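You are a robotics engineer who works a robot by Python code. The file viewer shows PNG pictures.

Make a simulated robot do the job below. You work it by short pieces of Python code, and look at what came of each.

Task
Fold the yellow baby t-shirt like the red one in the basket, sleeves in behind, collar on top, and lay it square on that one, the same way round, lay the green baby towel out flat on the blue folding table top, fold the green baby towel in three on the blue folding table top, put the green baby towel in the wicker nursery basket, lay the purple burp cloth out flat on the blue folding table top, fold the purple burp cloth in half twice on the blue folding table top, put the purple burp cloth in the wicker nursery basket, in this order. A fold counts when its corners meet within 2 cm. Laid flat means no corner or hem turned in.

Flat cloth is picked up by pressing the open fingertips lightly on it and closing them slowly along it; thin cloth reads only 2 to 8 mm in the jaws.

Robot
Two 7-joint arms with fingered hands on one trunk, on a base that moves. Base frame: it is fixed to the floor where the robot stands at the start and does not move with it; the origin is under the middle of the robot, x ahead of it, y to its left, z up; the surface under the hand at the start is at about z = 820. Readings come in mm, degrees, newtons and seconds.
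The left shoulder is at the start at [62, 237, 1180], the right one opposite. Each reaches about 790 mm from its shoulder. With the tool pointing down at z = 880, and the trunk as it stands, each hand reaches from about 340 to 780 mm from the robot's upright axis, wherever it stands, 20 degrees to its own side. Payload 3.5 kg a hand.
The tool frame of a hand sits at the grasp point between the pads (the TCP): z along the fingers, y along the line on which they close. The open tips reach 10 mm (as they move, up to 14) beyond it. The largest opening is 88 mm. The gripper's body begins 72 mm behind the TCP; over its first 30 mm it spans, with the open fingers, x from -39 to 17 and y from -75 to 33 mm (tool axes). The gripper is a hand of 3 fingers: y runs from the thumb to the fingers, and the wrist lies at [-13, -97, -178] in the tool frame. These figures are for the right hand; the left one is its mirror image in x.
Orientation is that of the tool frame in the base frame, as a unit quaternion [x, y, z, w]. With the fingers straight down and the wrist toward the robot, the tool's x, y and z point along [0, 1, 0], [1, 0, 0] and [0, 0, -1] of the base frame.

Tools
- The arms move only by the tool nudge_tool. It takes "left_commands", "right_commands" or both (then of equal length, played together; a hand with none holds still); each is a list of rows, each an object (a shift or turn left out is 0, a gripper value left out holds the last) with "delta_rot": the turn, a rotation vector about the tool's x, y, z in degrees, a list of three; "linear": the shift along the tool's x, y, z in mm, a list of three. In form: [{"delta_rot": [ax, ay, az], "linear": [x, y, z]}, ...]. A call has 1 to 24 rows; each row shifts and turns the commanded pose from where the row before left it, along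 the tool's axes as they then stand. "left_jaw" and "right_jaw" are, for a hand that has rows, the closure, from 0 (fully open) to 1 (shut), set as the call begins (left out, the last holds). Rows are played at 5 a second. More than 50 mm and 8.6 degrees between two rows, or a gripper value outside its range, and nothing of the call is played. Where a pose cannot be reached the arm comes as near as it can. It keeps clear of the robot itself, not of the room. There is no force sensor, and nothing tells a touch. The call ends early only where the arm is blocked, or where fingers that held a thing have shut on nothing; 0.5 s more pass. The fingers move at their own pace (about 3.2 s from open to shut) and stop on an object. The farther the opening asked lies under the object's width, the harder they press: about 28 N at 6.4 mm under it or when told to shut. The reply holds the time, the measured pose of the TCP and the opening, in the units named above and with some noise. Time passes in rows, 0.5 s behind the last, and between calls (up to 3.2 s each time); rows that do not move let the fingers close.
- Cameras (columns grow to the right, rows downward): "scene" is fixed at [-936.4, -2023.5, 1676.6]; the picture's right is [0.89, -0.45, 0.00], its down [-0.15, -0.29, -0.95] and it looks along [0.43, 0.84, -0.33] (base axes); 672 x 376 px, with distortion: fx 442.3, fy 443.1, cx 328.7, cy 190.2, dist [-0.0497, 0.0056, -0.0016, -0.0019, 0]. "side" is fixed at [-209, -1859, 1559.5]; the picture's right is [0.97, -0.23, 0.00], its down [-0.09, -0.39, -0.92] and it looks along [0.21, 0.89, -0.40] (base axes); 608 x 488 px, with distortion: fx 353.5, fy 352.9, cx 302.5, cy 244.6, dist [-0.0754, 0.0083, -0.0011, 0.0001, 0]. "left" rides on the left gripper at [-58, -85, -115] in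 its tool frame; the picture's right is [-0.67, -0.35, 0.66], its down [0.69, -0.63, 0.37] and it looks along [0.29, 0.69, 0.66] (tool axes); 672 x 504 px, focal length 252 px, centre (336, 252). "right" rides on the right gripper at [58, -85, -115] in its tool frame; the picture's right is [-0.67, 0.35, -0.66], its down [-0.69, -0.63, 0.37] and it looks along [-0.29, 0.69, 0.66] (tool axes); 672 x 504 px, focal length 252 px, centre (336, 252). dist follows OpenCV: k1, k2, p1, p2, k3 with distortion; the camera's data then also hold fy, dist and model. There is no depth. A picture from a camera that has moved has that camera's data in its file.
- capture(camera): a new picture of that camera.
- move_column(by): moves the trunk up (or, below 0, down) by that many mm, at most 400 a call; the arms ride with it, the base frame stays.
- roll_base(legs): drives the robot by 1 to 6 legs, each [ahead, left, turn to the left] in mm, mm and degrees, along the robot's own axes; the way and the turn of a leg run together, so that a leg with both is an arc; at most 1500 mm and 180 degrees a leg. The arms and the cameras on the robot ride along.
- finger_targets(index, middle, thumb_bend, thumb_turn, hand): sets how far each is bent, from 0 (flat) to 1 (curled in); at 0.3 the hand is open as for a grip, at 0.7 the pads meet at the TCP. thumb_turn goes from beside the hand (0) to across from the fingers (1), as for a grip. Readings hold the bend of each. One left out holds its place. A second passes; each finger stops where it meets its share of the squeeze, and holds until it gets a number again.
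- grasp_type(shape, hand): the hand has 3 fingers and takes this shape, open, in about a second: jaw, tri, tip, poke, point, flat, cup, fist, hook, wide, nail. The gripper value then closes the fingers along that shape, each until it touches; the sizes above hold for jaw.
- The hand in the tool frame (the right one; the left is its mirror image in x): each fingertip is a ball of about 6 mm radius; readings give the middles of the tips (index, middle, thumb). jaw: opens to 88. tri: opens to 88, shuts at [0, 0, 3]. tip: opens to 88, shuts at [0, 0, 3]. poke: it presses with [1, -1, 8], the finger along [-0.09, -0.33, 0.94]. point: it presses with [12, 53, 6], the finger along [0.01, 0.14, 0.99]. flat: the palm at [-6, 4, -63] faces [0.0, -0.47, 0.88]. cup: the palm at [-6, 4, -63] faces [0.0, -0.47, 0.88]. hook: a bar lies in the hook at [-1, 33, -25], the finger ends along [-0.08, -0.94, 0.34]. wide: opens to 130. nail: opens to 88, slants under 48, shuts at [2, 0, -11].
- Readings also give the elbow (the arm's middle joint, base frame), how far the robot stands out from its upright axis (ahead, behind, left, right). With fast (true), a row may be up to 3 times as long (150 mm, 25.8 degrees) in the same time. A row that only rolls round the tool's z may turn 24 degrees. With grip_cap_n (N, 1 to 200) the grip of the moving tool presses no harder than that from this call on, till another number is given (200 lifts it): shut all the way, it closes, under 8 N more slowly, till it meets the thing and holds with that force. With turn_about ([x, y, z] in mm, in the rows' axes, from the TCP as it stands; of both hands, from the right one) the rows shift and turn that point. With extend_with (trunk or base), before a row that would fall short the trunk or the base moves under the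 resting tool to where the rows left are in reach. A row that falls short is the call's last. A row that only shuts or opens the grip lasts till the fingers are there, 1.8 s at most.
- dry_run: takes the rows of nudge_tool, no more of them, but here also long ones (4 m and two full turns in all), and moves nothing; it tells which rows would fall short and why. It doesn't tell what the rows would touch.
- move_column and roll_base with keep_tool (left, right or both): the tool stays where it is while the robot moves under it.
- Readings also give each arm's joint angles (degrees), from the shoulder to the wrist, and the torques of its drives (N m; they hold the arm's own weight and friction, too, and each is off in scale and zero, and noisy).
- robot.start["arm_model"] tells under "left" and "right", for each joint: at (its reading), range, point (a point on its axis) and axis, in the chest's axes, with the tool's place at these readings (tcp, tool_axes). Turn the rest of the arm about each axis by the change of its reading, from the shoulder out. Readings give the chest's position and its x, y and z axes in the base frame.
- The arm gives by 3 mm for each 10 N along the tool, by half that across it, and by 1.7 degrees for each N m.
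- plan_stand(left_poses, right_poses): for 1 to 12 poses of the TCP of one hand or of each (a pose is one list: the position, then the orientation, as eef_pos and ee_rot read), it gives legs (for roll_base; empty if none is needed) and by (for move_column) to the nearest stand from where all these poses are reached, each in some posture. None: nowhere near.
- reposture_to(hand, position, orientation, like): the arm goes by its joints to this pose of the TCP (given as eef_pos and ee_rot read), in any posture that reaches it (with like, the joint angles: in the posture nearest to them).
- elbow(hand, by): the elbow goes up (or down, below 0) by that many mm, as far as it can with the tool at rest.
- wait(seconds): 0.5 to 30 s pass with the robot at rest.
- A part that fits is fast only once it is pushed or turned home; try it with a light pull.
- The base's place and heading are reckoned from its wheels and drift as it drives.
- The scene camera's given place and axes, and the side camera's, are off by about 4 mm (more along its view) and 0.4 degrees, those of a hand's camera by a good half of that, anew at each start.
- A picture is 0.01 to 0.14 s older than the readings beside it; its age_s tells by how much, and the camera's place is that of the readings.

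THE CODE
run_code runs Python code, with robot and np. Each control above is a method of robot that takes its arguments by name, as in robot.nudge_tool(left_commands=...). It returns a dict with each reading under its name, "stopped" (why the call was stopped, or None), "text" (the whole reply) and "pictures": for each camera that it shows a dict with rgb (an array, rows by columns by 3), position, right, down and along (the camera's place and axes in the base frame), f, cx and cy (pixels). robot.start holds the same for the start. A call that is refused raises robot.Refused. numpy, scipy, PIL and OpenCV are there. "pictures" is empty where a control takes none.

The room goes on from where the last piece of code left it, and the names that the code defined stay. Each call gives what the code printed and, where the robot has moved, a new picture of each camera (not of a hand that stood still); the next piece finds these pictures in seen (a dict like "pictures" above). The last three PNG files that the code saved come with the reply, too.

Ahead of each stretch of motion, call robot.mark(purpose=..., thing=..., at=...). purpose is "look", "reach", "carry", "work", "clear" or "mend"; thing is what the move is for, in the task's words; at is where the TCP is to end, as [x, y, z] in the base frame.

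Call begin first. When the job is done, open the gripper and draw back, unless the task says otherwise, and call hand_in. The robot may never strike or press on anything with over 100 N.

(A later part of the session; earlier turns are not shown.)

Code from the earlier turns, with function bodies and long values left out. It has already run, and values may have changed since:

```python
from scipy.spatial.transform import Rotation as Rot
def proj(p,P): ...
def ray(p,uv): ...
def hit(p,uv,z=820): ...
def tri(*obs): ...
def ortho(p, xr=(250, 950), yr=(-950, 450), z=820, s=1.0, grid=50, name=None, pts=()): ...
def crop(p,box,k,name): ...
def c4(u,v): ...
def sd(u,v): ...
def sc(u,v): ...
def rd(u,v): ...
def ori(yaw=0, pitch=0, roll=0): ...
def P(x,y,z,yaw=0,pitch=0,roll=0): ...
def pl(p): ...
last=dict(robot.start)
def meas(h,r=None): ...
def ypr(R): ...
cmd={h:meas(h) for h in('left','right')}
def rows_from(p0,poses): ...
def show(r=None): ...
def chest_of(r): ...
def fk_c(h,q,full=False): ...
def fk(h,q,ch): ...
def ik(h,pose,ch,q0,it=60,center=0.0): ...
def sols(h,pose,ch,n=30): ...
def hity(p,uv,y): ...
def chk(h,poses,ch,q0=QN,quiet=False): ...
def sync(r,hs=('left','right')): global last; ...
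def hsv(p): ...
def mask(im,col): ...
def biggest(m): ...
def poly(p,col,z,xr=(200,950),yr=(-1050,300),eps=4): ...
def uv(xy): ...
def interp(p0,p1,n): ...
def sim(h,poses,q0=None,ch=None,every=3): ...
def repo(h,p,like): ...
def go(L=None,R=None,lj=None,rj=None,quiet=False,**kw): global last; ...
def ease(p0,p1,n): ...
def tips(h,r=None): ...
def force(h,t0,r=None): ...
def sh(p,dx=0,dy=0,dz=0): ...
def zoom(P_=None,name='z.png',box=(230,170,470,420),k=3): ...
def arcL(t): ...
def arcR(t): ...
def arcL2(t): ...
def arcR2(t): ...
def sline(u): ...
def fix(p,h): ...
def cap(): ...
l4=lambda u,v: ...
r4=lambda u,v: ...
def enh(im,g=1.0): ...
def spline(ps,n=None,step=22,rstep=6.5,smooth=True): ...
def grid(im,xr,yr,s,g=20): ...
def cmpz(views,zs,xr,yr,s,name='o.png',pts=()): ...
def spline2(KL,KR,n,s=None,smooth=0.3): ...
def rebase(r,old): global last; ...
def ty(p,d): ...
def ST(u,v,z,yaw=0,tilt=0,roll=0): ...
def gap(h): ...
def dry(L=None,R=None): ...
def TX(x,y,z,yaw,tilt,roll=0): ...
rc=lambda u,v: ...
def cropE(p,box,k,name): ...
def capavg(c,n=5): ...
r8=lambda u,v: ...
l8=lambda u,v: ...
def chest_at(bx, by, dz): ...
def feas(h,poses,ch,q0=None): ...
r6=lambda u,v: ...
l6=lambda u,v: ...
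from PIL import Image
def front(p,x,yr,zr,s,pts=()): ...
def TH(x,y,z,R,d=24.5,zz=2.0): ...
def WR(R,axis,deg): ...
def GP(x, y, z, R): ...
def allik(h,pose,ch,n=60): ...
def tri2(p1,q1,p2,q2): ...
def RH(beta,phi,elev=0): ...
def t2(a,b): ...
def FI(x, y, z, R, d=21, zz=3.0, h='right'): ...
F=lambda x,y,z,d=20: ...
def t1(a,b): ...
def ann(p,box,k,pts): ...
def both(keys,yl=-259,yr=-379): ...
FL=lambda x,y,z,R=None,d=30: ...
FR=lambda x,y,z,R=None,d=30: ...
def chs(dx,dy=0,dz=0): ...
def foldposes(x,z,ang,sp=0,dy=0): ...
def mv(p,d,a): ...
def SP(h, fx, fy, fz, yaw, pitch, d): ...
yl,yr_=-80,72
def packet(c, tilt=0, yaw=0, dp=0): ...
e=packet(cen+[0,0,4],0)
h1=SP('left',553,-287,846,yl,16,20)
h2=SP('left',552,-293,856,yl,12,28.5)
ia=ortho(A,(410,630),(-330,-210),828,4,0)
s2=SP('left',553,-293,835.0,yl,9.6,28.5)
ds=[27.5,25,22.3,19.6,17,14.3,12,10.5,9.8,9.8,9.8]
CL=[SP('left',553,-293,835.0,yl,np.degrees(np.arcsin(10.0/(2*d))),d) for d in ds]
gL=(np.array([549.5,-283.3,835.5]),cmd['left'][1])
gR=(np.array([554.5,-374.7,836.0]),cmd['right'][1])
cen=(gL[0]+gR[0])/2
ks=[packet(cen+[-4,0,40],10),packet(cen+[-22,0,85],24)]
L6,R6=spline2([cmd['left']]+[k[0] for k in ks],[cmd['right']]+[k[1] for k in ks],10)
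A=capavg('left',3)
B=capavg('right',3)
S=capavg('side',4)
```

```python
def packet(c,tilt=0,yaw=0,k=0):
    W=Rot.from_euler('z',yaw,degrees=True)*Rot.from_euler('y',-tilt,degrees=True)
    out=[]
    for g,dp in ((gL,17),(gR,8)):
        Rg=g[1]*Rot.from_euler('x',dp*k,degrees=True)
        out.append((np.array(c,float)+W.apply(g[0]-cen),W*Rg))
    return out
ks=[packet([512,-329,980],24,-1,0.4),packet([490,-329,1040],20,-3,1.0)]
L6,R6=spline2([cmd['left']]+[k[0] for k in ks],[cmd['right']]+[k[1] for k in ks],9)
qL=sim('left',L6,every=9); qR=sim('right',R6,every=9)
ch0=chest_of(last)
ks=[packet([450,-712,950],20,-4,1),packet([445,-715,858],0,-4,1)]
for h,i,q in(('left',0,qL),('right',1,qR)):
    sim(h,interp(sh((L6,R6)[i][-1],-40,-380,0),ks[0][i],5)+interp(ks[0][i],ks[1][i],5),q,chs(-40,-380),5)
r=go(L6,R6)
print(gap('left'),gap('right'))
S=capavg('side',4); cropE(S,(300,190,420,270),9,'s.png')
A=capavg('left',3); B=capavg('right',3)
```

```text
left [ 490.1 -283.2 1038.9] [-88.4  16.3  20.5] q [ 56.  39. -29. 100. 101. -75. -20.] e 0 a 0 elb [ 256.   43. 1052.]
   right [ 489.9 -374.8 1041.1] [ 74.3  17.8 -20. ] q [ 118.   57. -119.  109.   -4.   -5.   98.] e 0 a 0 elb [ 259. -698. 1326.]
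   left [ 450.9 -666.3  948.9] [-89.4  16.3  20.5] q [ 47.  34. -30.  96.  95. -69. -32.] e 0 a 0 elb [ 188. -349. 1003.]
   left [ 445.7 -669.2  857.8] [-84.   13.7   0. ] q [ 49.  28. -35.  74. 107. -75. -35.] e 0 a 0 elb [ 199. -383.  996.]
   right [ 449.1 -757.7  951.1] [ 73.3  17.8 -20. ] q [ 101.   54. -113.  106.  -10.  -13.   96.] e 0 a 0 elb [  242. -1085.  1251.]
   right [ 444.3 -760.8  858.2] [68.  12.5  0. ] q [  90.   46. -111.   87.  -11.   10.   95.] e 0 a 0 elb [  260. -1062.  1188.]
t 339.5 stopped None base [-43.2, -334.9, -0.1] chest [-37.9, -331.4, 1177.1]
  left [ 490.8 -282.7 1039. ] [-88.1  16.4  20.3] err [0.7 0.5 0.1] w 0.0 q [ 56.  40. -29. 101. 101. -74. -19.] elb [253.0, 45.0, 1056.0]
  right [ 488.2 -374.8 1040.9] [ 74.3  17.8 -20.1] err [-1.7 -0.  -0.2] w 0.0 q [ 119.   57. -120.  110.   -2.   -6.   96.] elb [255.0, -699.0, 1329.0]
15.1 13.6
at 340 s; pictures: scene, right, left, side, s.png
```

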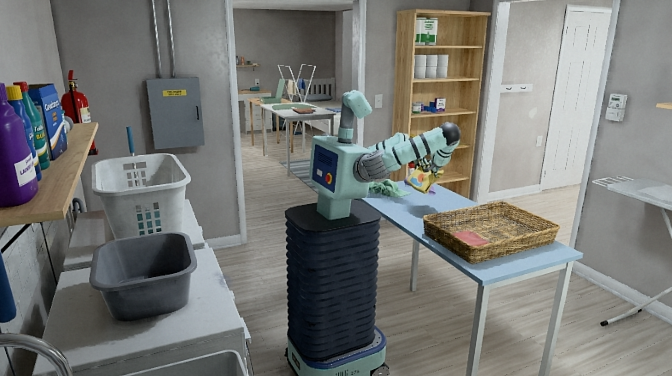

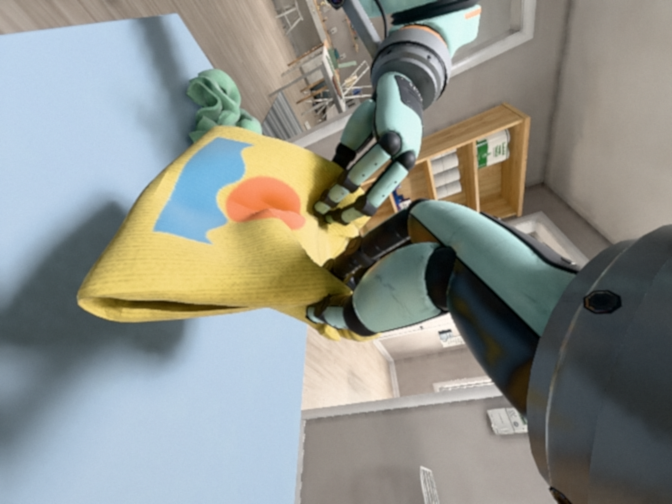

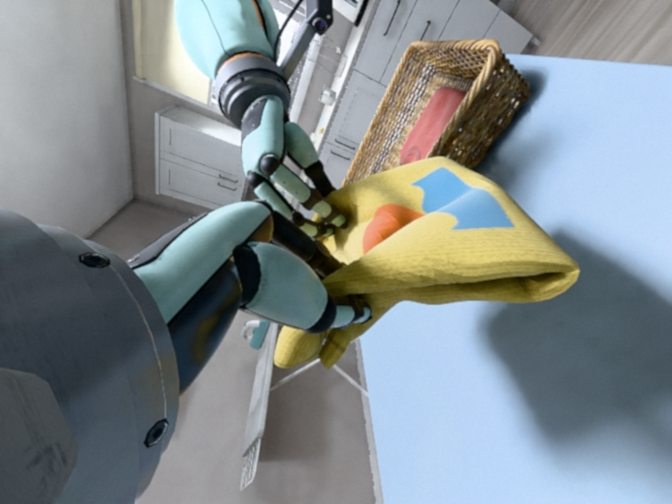

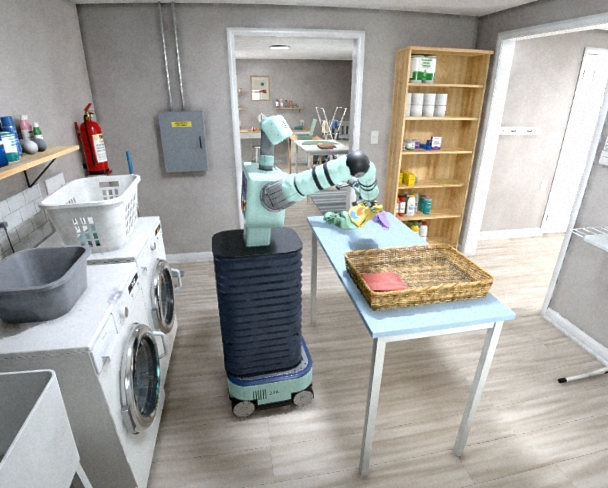

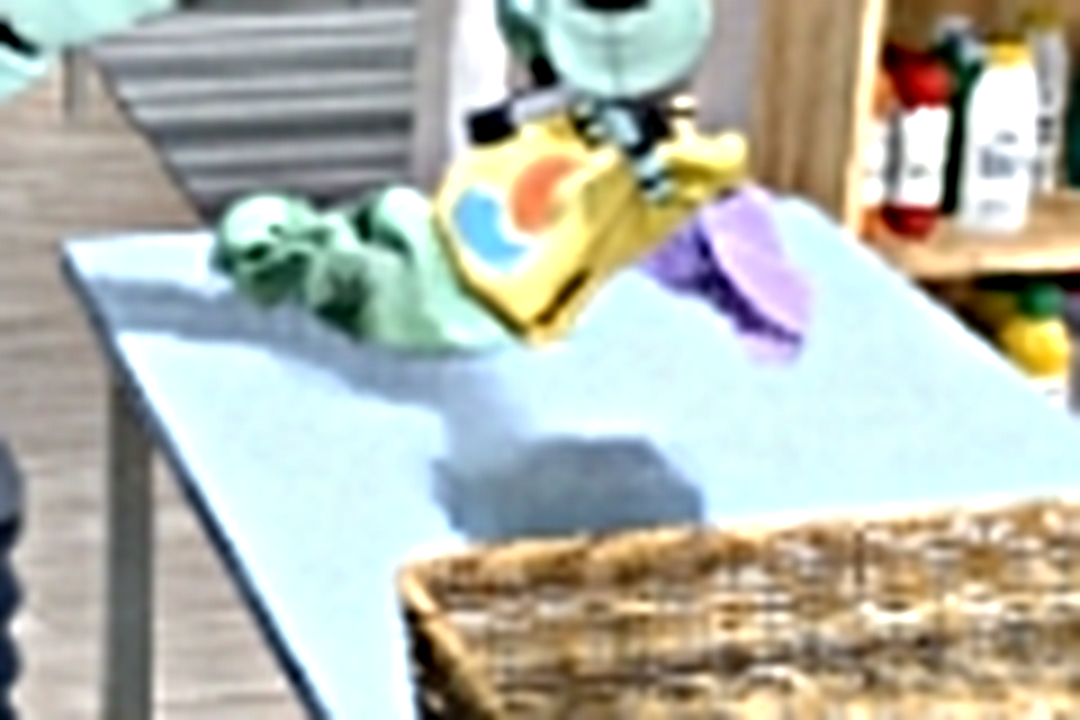

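```python
fl=t1((578,270),(215,128)); fr=t1((440,157),(80,298)); print(fl,fr)
print(t1((515,228),(219,139)),t1((444,168),(154,230)))
if min(fl[0][2],fr[0][2])>940:
    old=last
    r=robot.roll_base(legs=[[-40,-380,0]]); print(r['stopped']); rebase(r,old); show()
    print(gap('left'),gap('right'))
    A=capavg('left',4); B=capavg('right',4); S=capavg('side',4)
    Image.fromarray(A['rgb']).resize((1344,1008),Image.LANCZOS).save('a.png')
    Image.fromarray(B['rgb']).resize((1344,1008),Image.LANCZOS).save('b.png')
    ia=ortho(A,(280,540),(-820,-600),842,3.5,0); ib=ortho(B,(280,540),(-820,-600),842,3.5,0)
    Image.fromarray(np.hstack([grid(ia,(280,540),(-820,-600),3.5),grid(ib,(280,540),(-820,-600),3.5)])).save('o.png')
```

```text
(array([ 411.8, -244.1,  983.4]), array([1.3, 1.3])) (array([ 409. , -397. ,  972.7]), array([1.9, 1.9]))
(array([ 412.9, -269.5,  994.3]), array([0.6, 0.6])) (array([ 412.4, -360.5,  986.1]), array([1.1, 1.1]))
None
t 345.9 stopped None base [-85.4, -709.1, 0.2] chest [-78.7, -706.7, 1177.1]
  left [ 449.9 -659.3 1038.9] [-88.1  16.5  20.4] err [0.7 0.5 0.1] w 0.0 q [ 56.  40. -29. 101. 101. -74. -19.] elb [213.0, -333.0, 1056.0]
  right [ 447.7 -750.5 1041.4] [ 74.2  17.7 -20.2] err [-1.7 -0.  -0.2] w 0.0 q [ 119.   57. -120.  110.   -2.   -6.   96.] elb [214.0, -1077.0, 1329.0]
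15.1 13.6
at 346 s; pictures: scene, right, left, side, a.png, b.png, o.png
```

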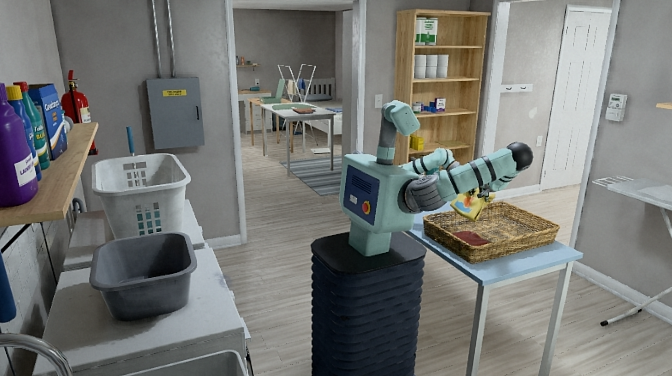

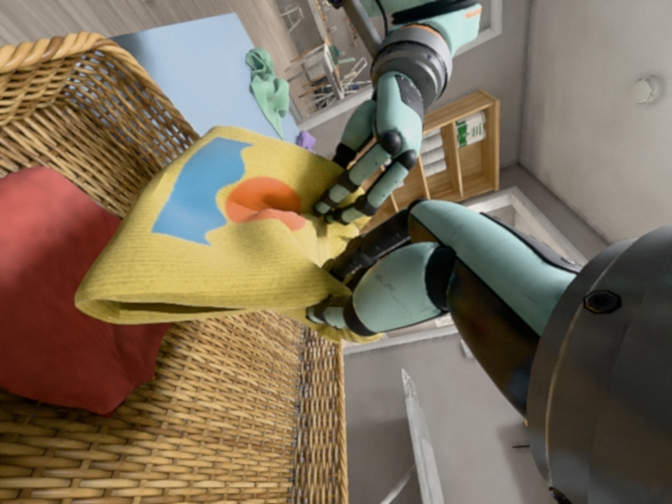

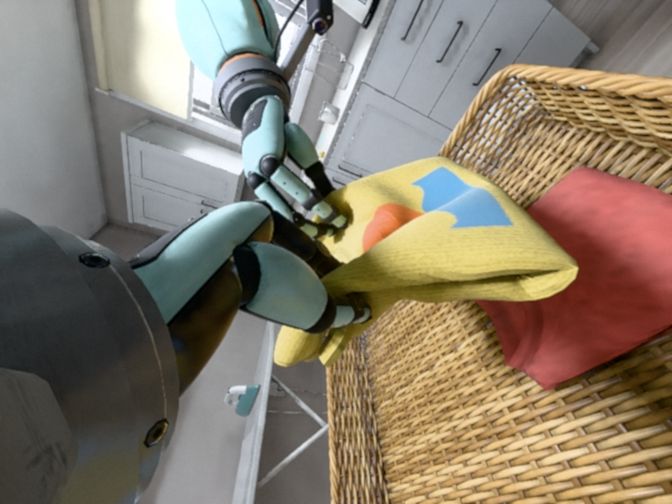

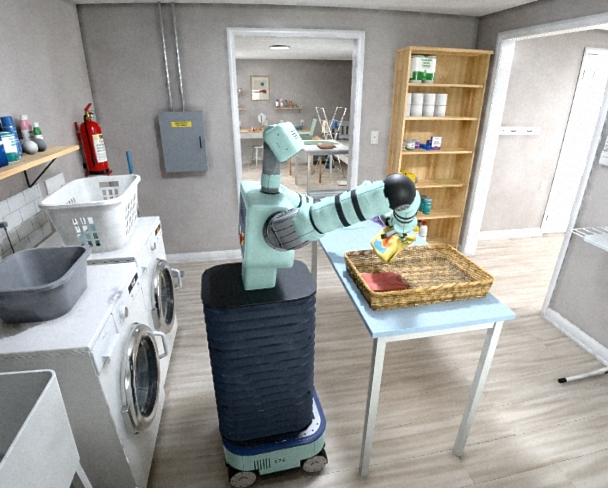

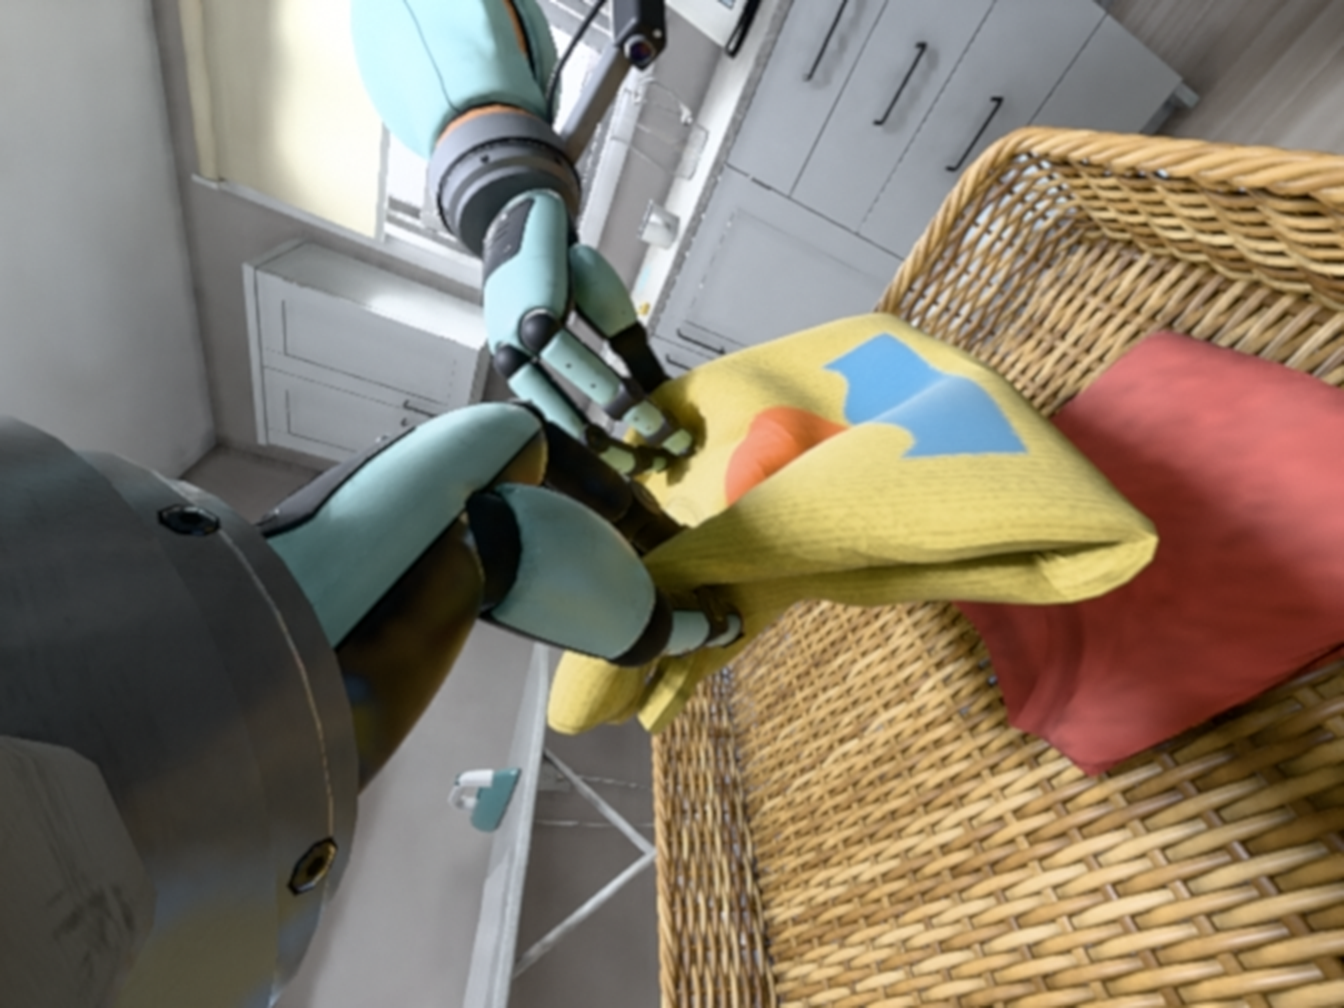

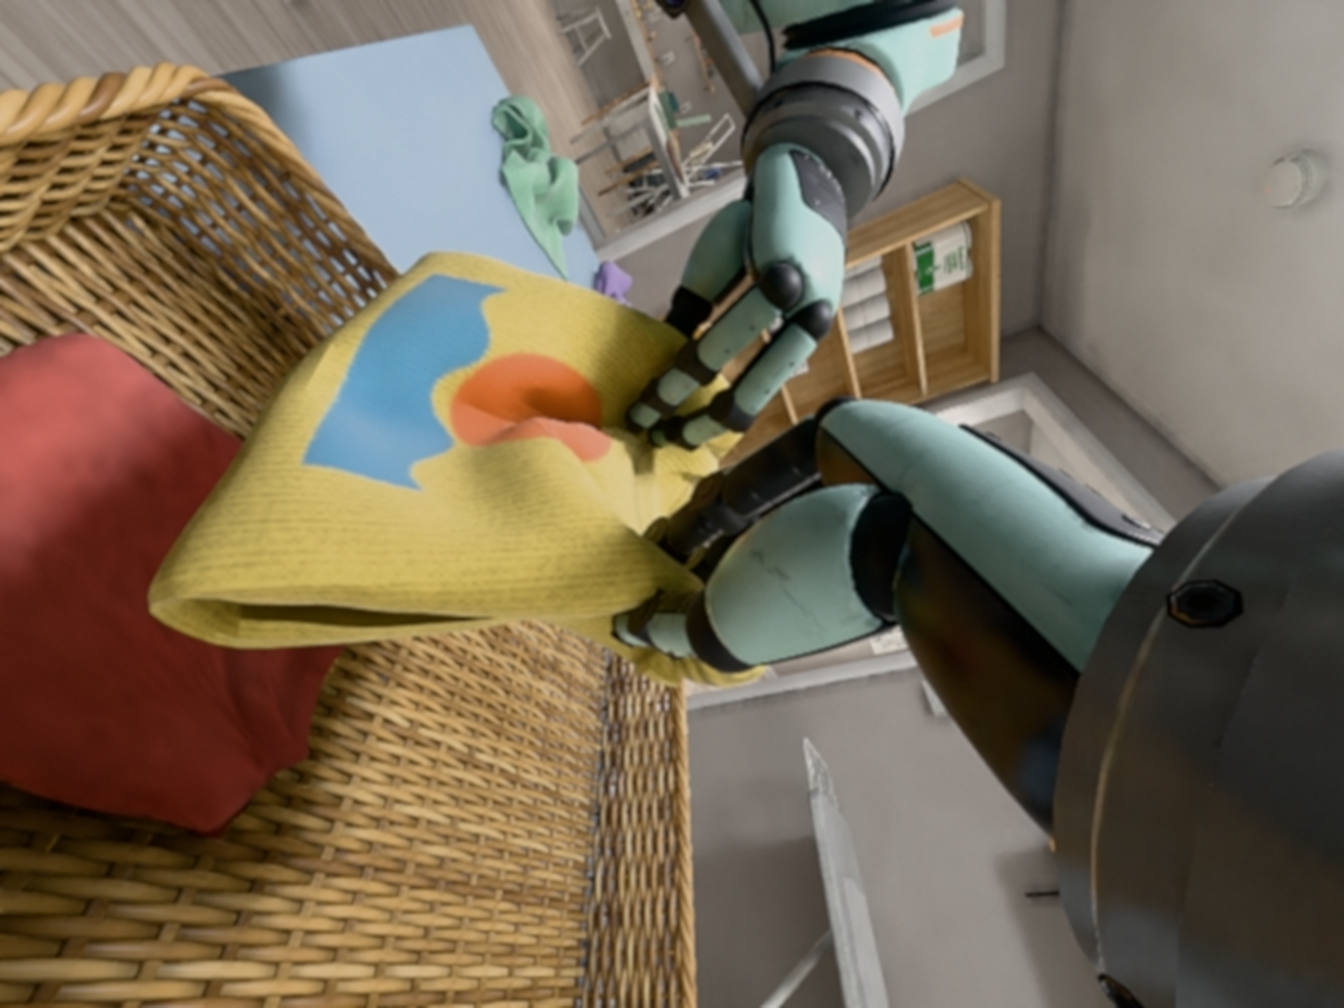

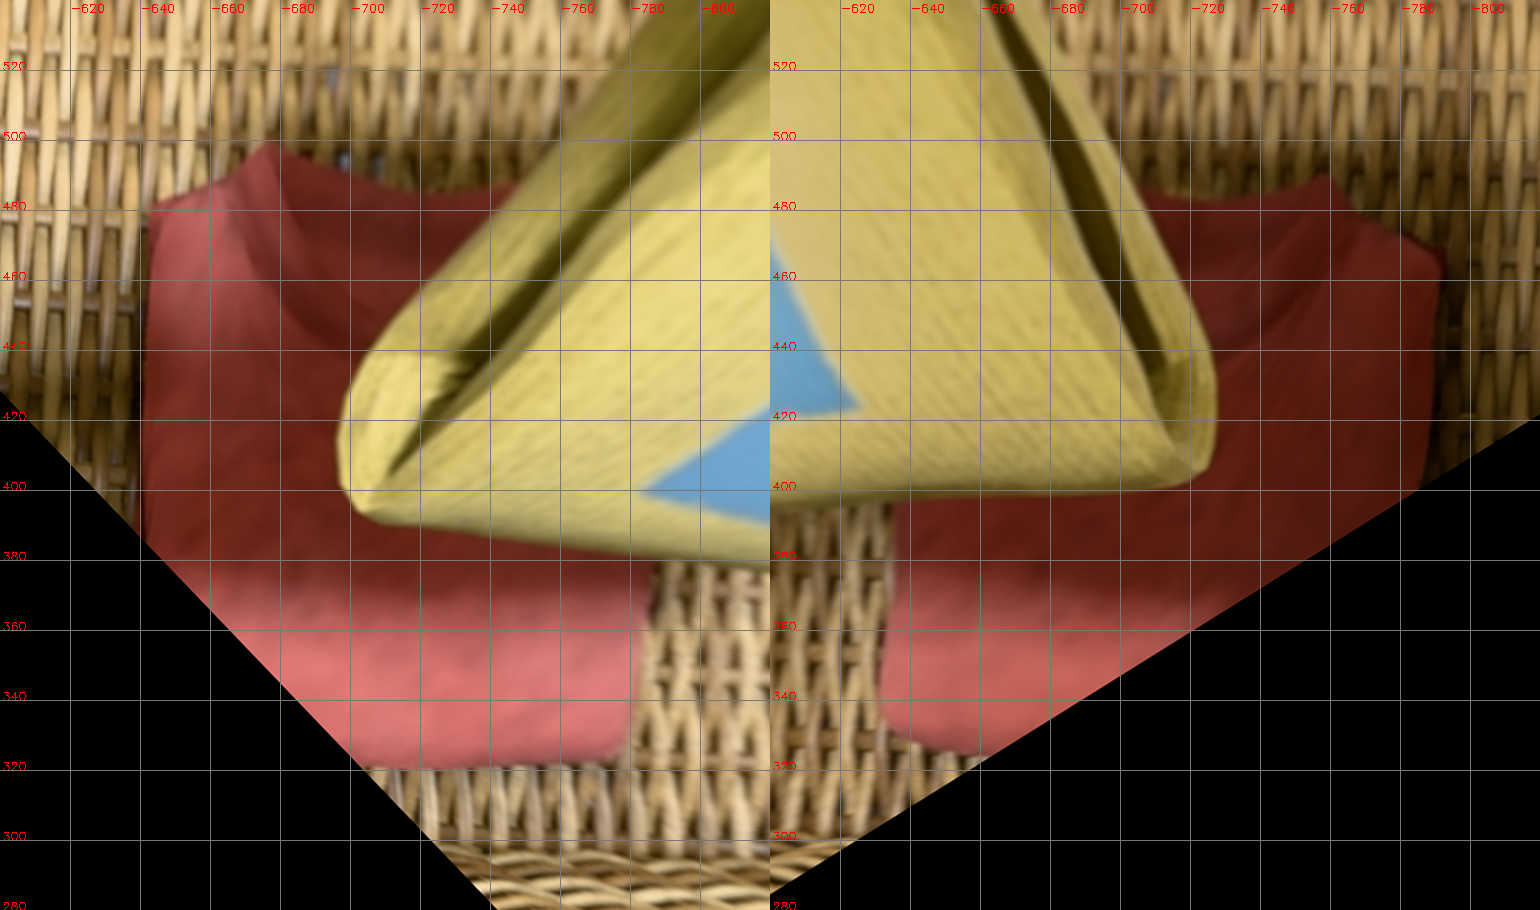

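```python
ks=[packet([425,-713,975],20,-4.5,1),packet([413,-716,932],19,-5,1)]
L7,R7=spline2([cmd['left']]+[k[0] for k in ks],[cmd['right']]+[k[1] for k in ks],9)
sim('left',L7,every=9); sim('right',R7,every=9)
r=go(L7,R7)
A=capavg('left',4); B=capavg('right',4); S=capavg('side',4)
Image.fromarray(A['rgb']).resize((1344,1008),Image.LANCZOS).save('a.png')
Image.fromarray(B['rgb']).resize((1344,1008),Image.LANCZOS).save('b.png')
cropE(S,(330,215,450,315),9,'s.png')
```

```text
left [ 414.7 -670.3  930.9] [-90.1  16.2  19.5] q [ 43.  35. -32. 102.  92. -67. -29.] e 0 a 0 elb [ 171. -335.  989.]
   right [ 411.3 -761.7  933.1] [ 72.   17.6 -19. ] q [  99.   57. -113.  114.   -8.  -20.   96.] e 0 a 0 elb [  234. -1095.  1243.]
t 352.0 stopped None base [-85.4, -708.9, 0.2] chest [-79.3, -709.0, 1177.1]
  left [ 414.8 -672.2  931.1] [-90.   16.3  19.7] err [ 0.1 -1.9  0.2] w 0.0 q [ 43.  36. -33. 103.  92. -66. -29.] elb [169.0, -335.0, 993.0]
  right [ 410.3 -762.7  933. ] [ 72.1  17.7 -18.9] err [-1.  -1.  -0.1] w 0.0 q [  99.   57. -113.  114.   -5.  -21.   94.] elb [232.0, -1100.0, 1242.0]
at 352 s; pictures: scene, right, left, side, a.png, b.png, s.png
```

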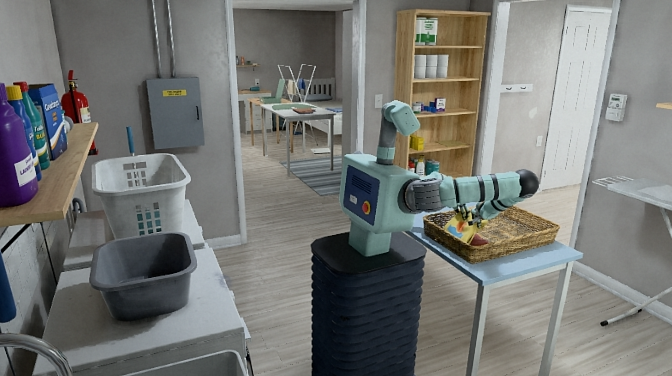

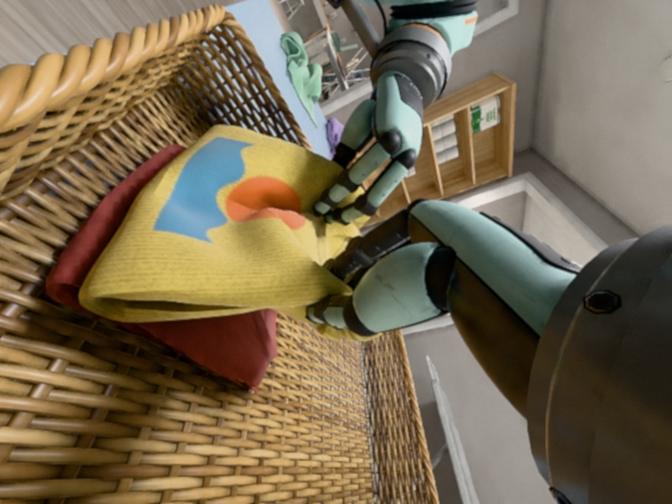

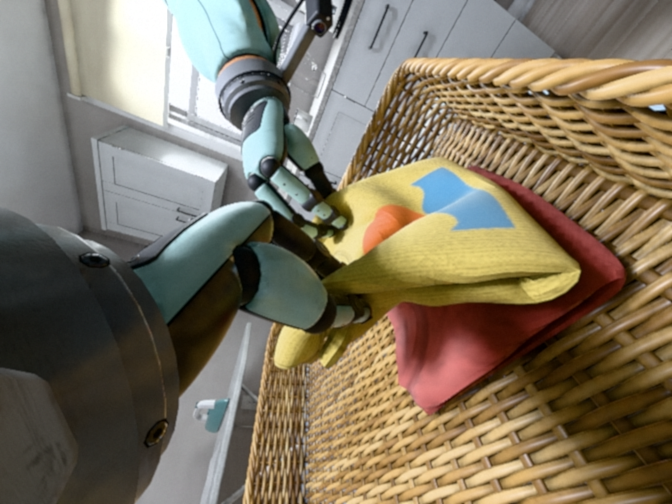

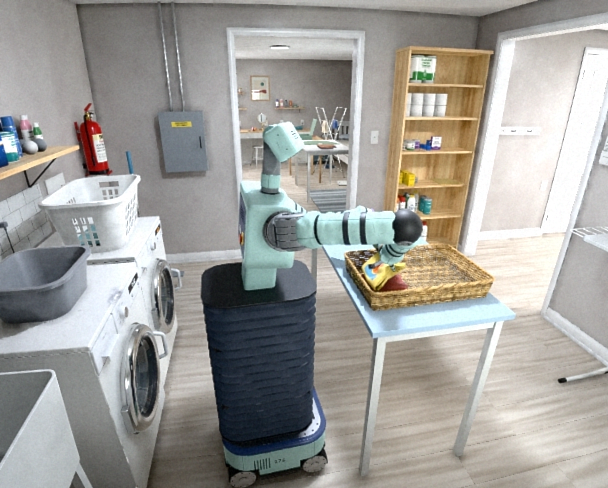

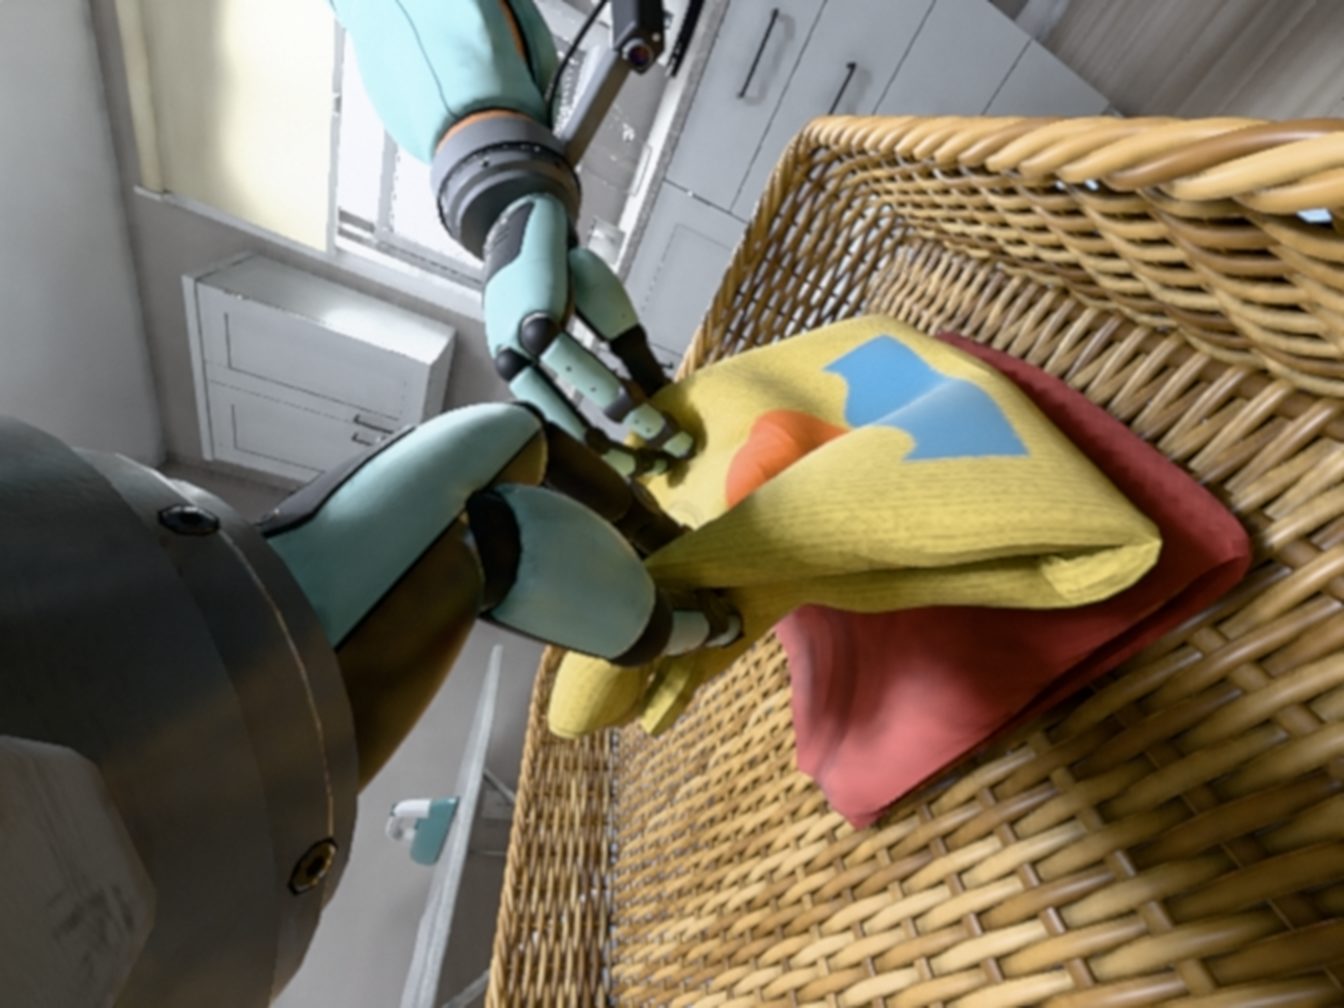

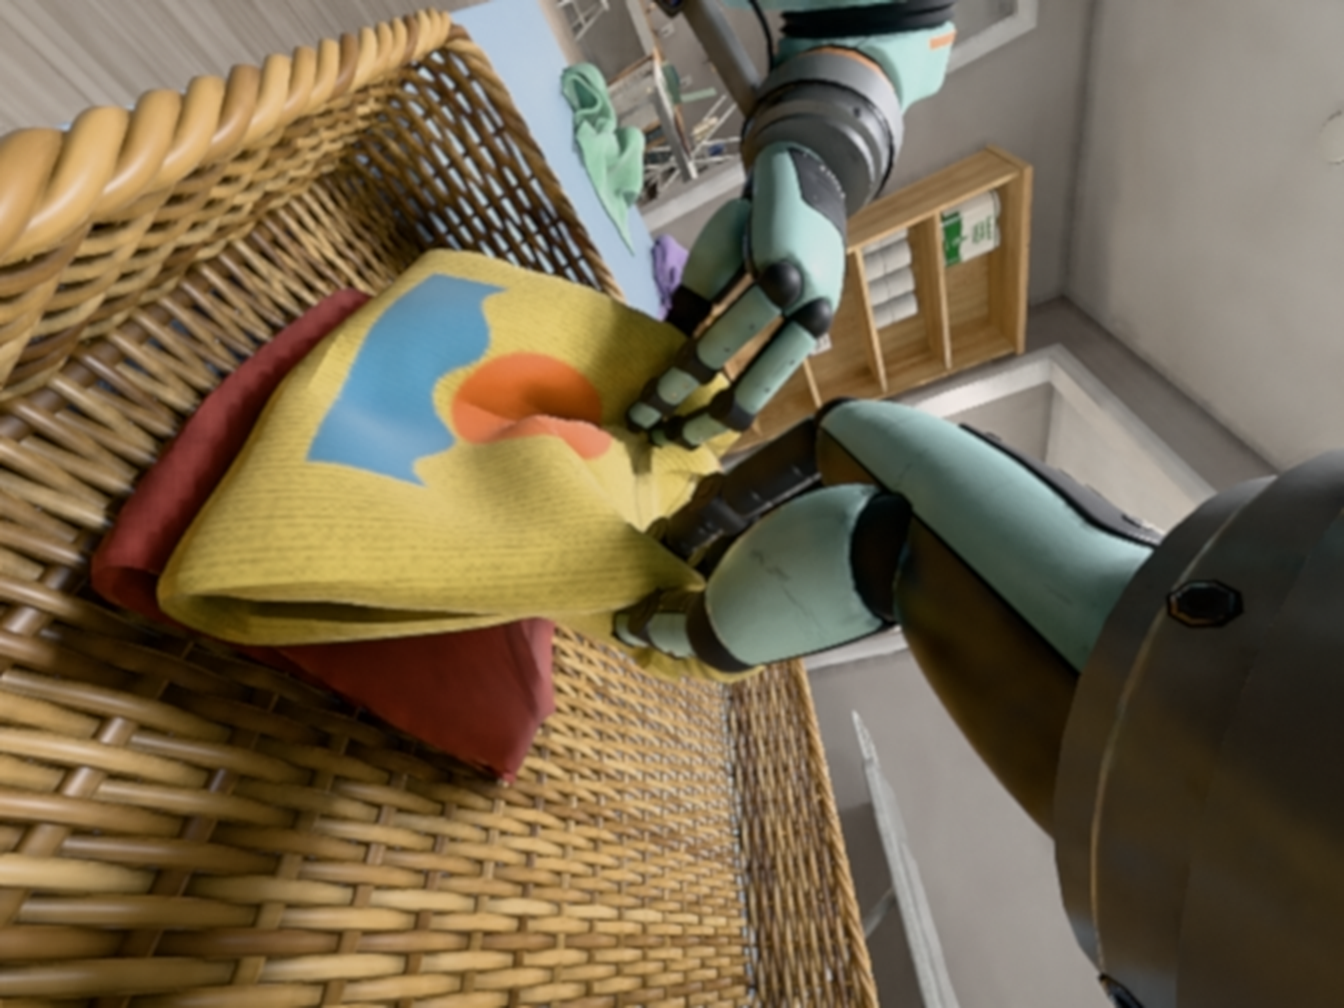

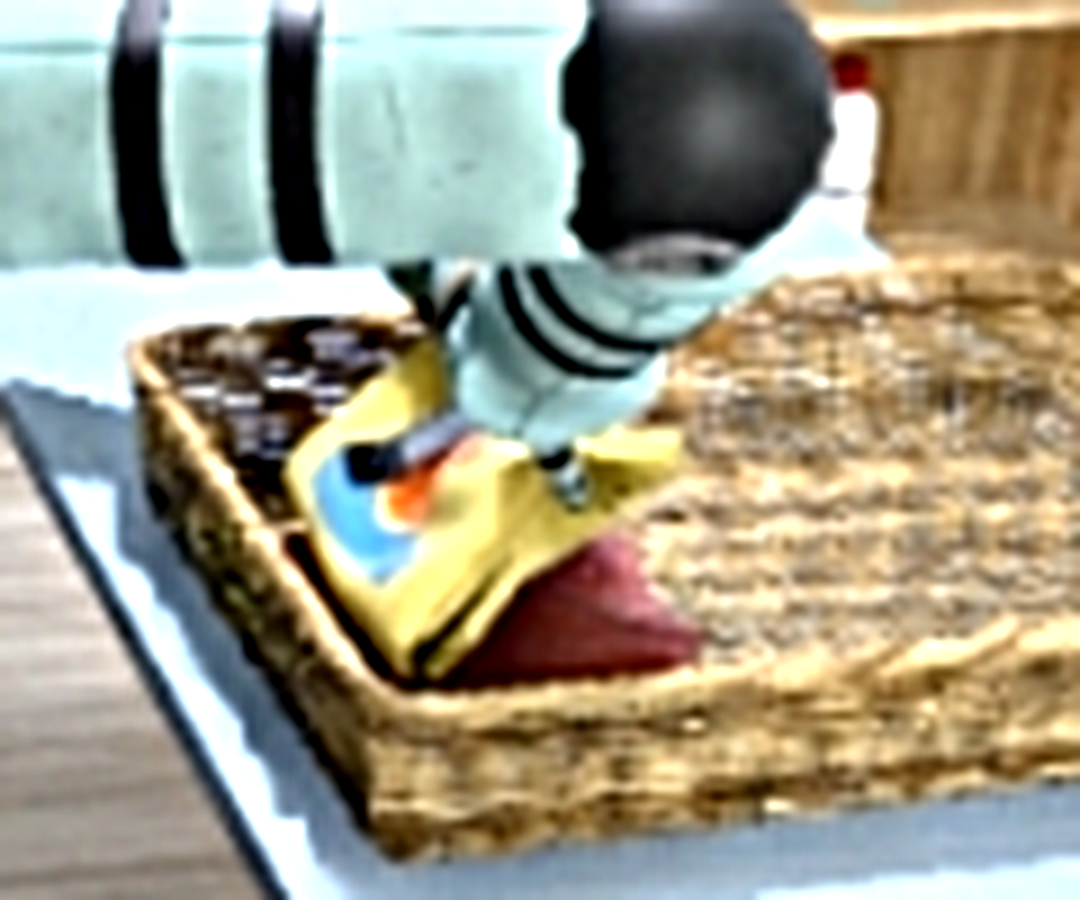

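```python
print('yel L',t2((1160,545),(432,252)),'R',t2((878,315),(160,595)))
print('red L',t2((1250,560),(345,292)),'R',t2((945,333),(94,578)))
for z in (838,845):
    print(z,'red foldL',hit(A,np.array([1250,560])/2,z).round(0),hit(B,np.array([345,292])/2,z).round(0),'R',hit(A,np.array([945,333])/2,z).round(0),hit(B,np.array([94,578])/2,z).round(0),
      'sh',hit(A,np.array([860,828])/2,z).round(0),hit(B,np.array([510,778])/2,z).round(0))
```

```text
yel L (array([ 336.8, -628.7,  878.2]), array([1.4, 1.4])) R (array([ 328.9, -782.8,  866.8]), array([2.2, 2.2]))
red L (array([ 332.8, -635.7,  839.7]), array([2.4, 2.4])) R (array([ 324. , -772.8,  840.2]), array([1., 1.]))
838 red foldL [ 335. -637.  838.] [ 331. -634.  838.] R [ 325. -776.  838.] [ 323. -772.  838.] sh [ 479. -642.  838.] [ 469. -790.  838.]
845 red foldL [ 335. -634.  845.] [ 329. -643.  845.] R [ 325. -767.  845.] [ 322. -775.  845.] sh [ 472. -638.  845.] [ 461. -792.  845.]
at 352 s; pictures: none, as the robot has not moved
```

```python
ks=[packet([411,-715.5,918],18,-5,1),packet([423,-716,896],11,-5,1),packet([435,-716.5,875],4,-5,1),packet([441,-717,861],0,-5,1)]
L7,R7=spline2([cmd['left']]+[k[0] for k in ks],[cmd['right']]+[k[1] for k in ks],11)
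sim('left',L7,every=11); sim('right',R7,every=11)
r=go(L7,R7)
print(tips('left').round(1),tips('right').round(1))
A=capavg('left',4); B=capavg('right',4); S=capavg('side',4)
Image.fromarray(A['rgb']).resize((1344,1008),Image.LANCZOS).save('a.png')
Image.fromarray(B['rgb']).resize((1344,1008),Image.LANCZOS).save('b.png')
cropE(S,(330,215,450,315),9,'s.png')
```

```text
left [ 442.5 -671.3  860.8] [-85.   13.7   0. ] q [ 51.  28. -37.  74. 109. -75. -35.] e 0 a 0 elb [ 202. -379. 1001.]
   right [ 439.5 -762.7  861.3] [67.  12.5 -0. ] q [  91.   47. -112.   89.   -8.    8.   93.] e 0 a 0 elb [  256. -1063.  1193.]
t 354.7 stopped None base [-85.4, -708.9, 0.2] chest [-80.9, -709.0, 1175.8]
  left [ 441.7 -673.2  865.4] [-85.   13.8  -0. ] err [-0.8 -1.9  4.6] w 0.0 q [ 51.  29. -37.  76. 109. -75. -34.] elb [202.0, -378.0, 1002.0]
  right [ 438.4 -763.8  864.2] [67.  12.7  0.1] err [-1.1 -1.1  2.9] w 0.0 q [  92.   47. -112.   90.   -9.    8.   95.] elb [254.0, -1067.0, 1196.0]
[[ 438.  -678.7  862.6]
 [ 452.1 -677.5  861.1]
 [ 440.9 -663.6  859. ]] [[ 433.4 -755.3  861.1]
 [ 449.3 -762.8  860.7]
 [ 435.7 -770.6  859.2]]
at 355 s; pictures: scene, right, left, side, a.png, b.png, s.png
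```

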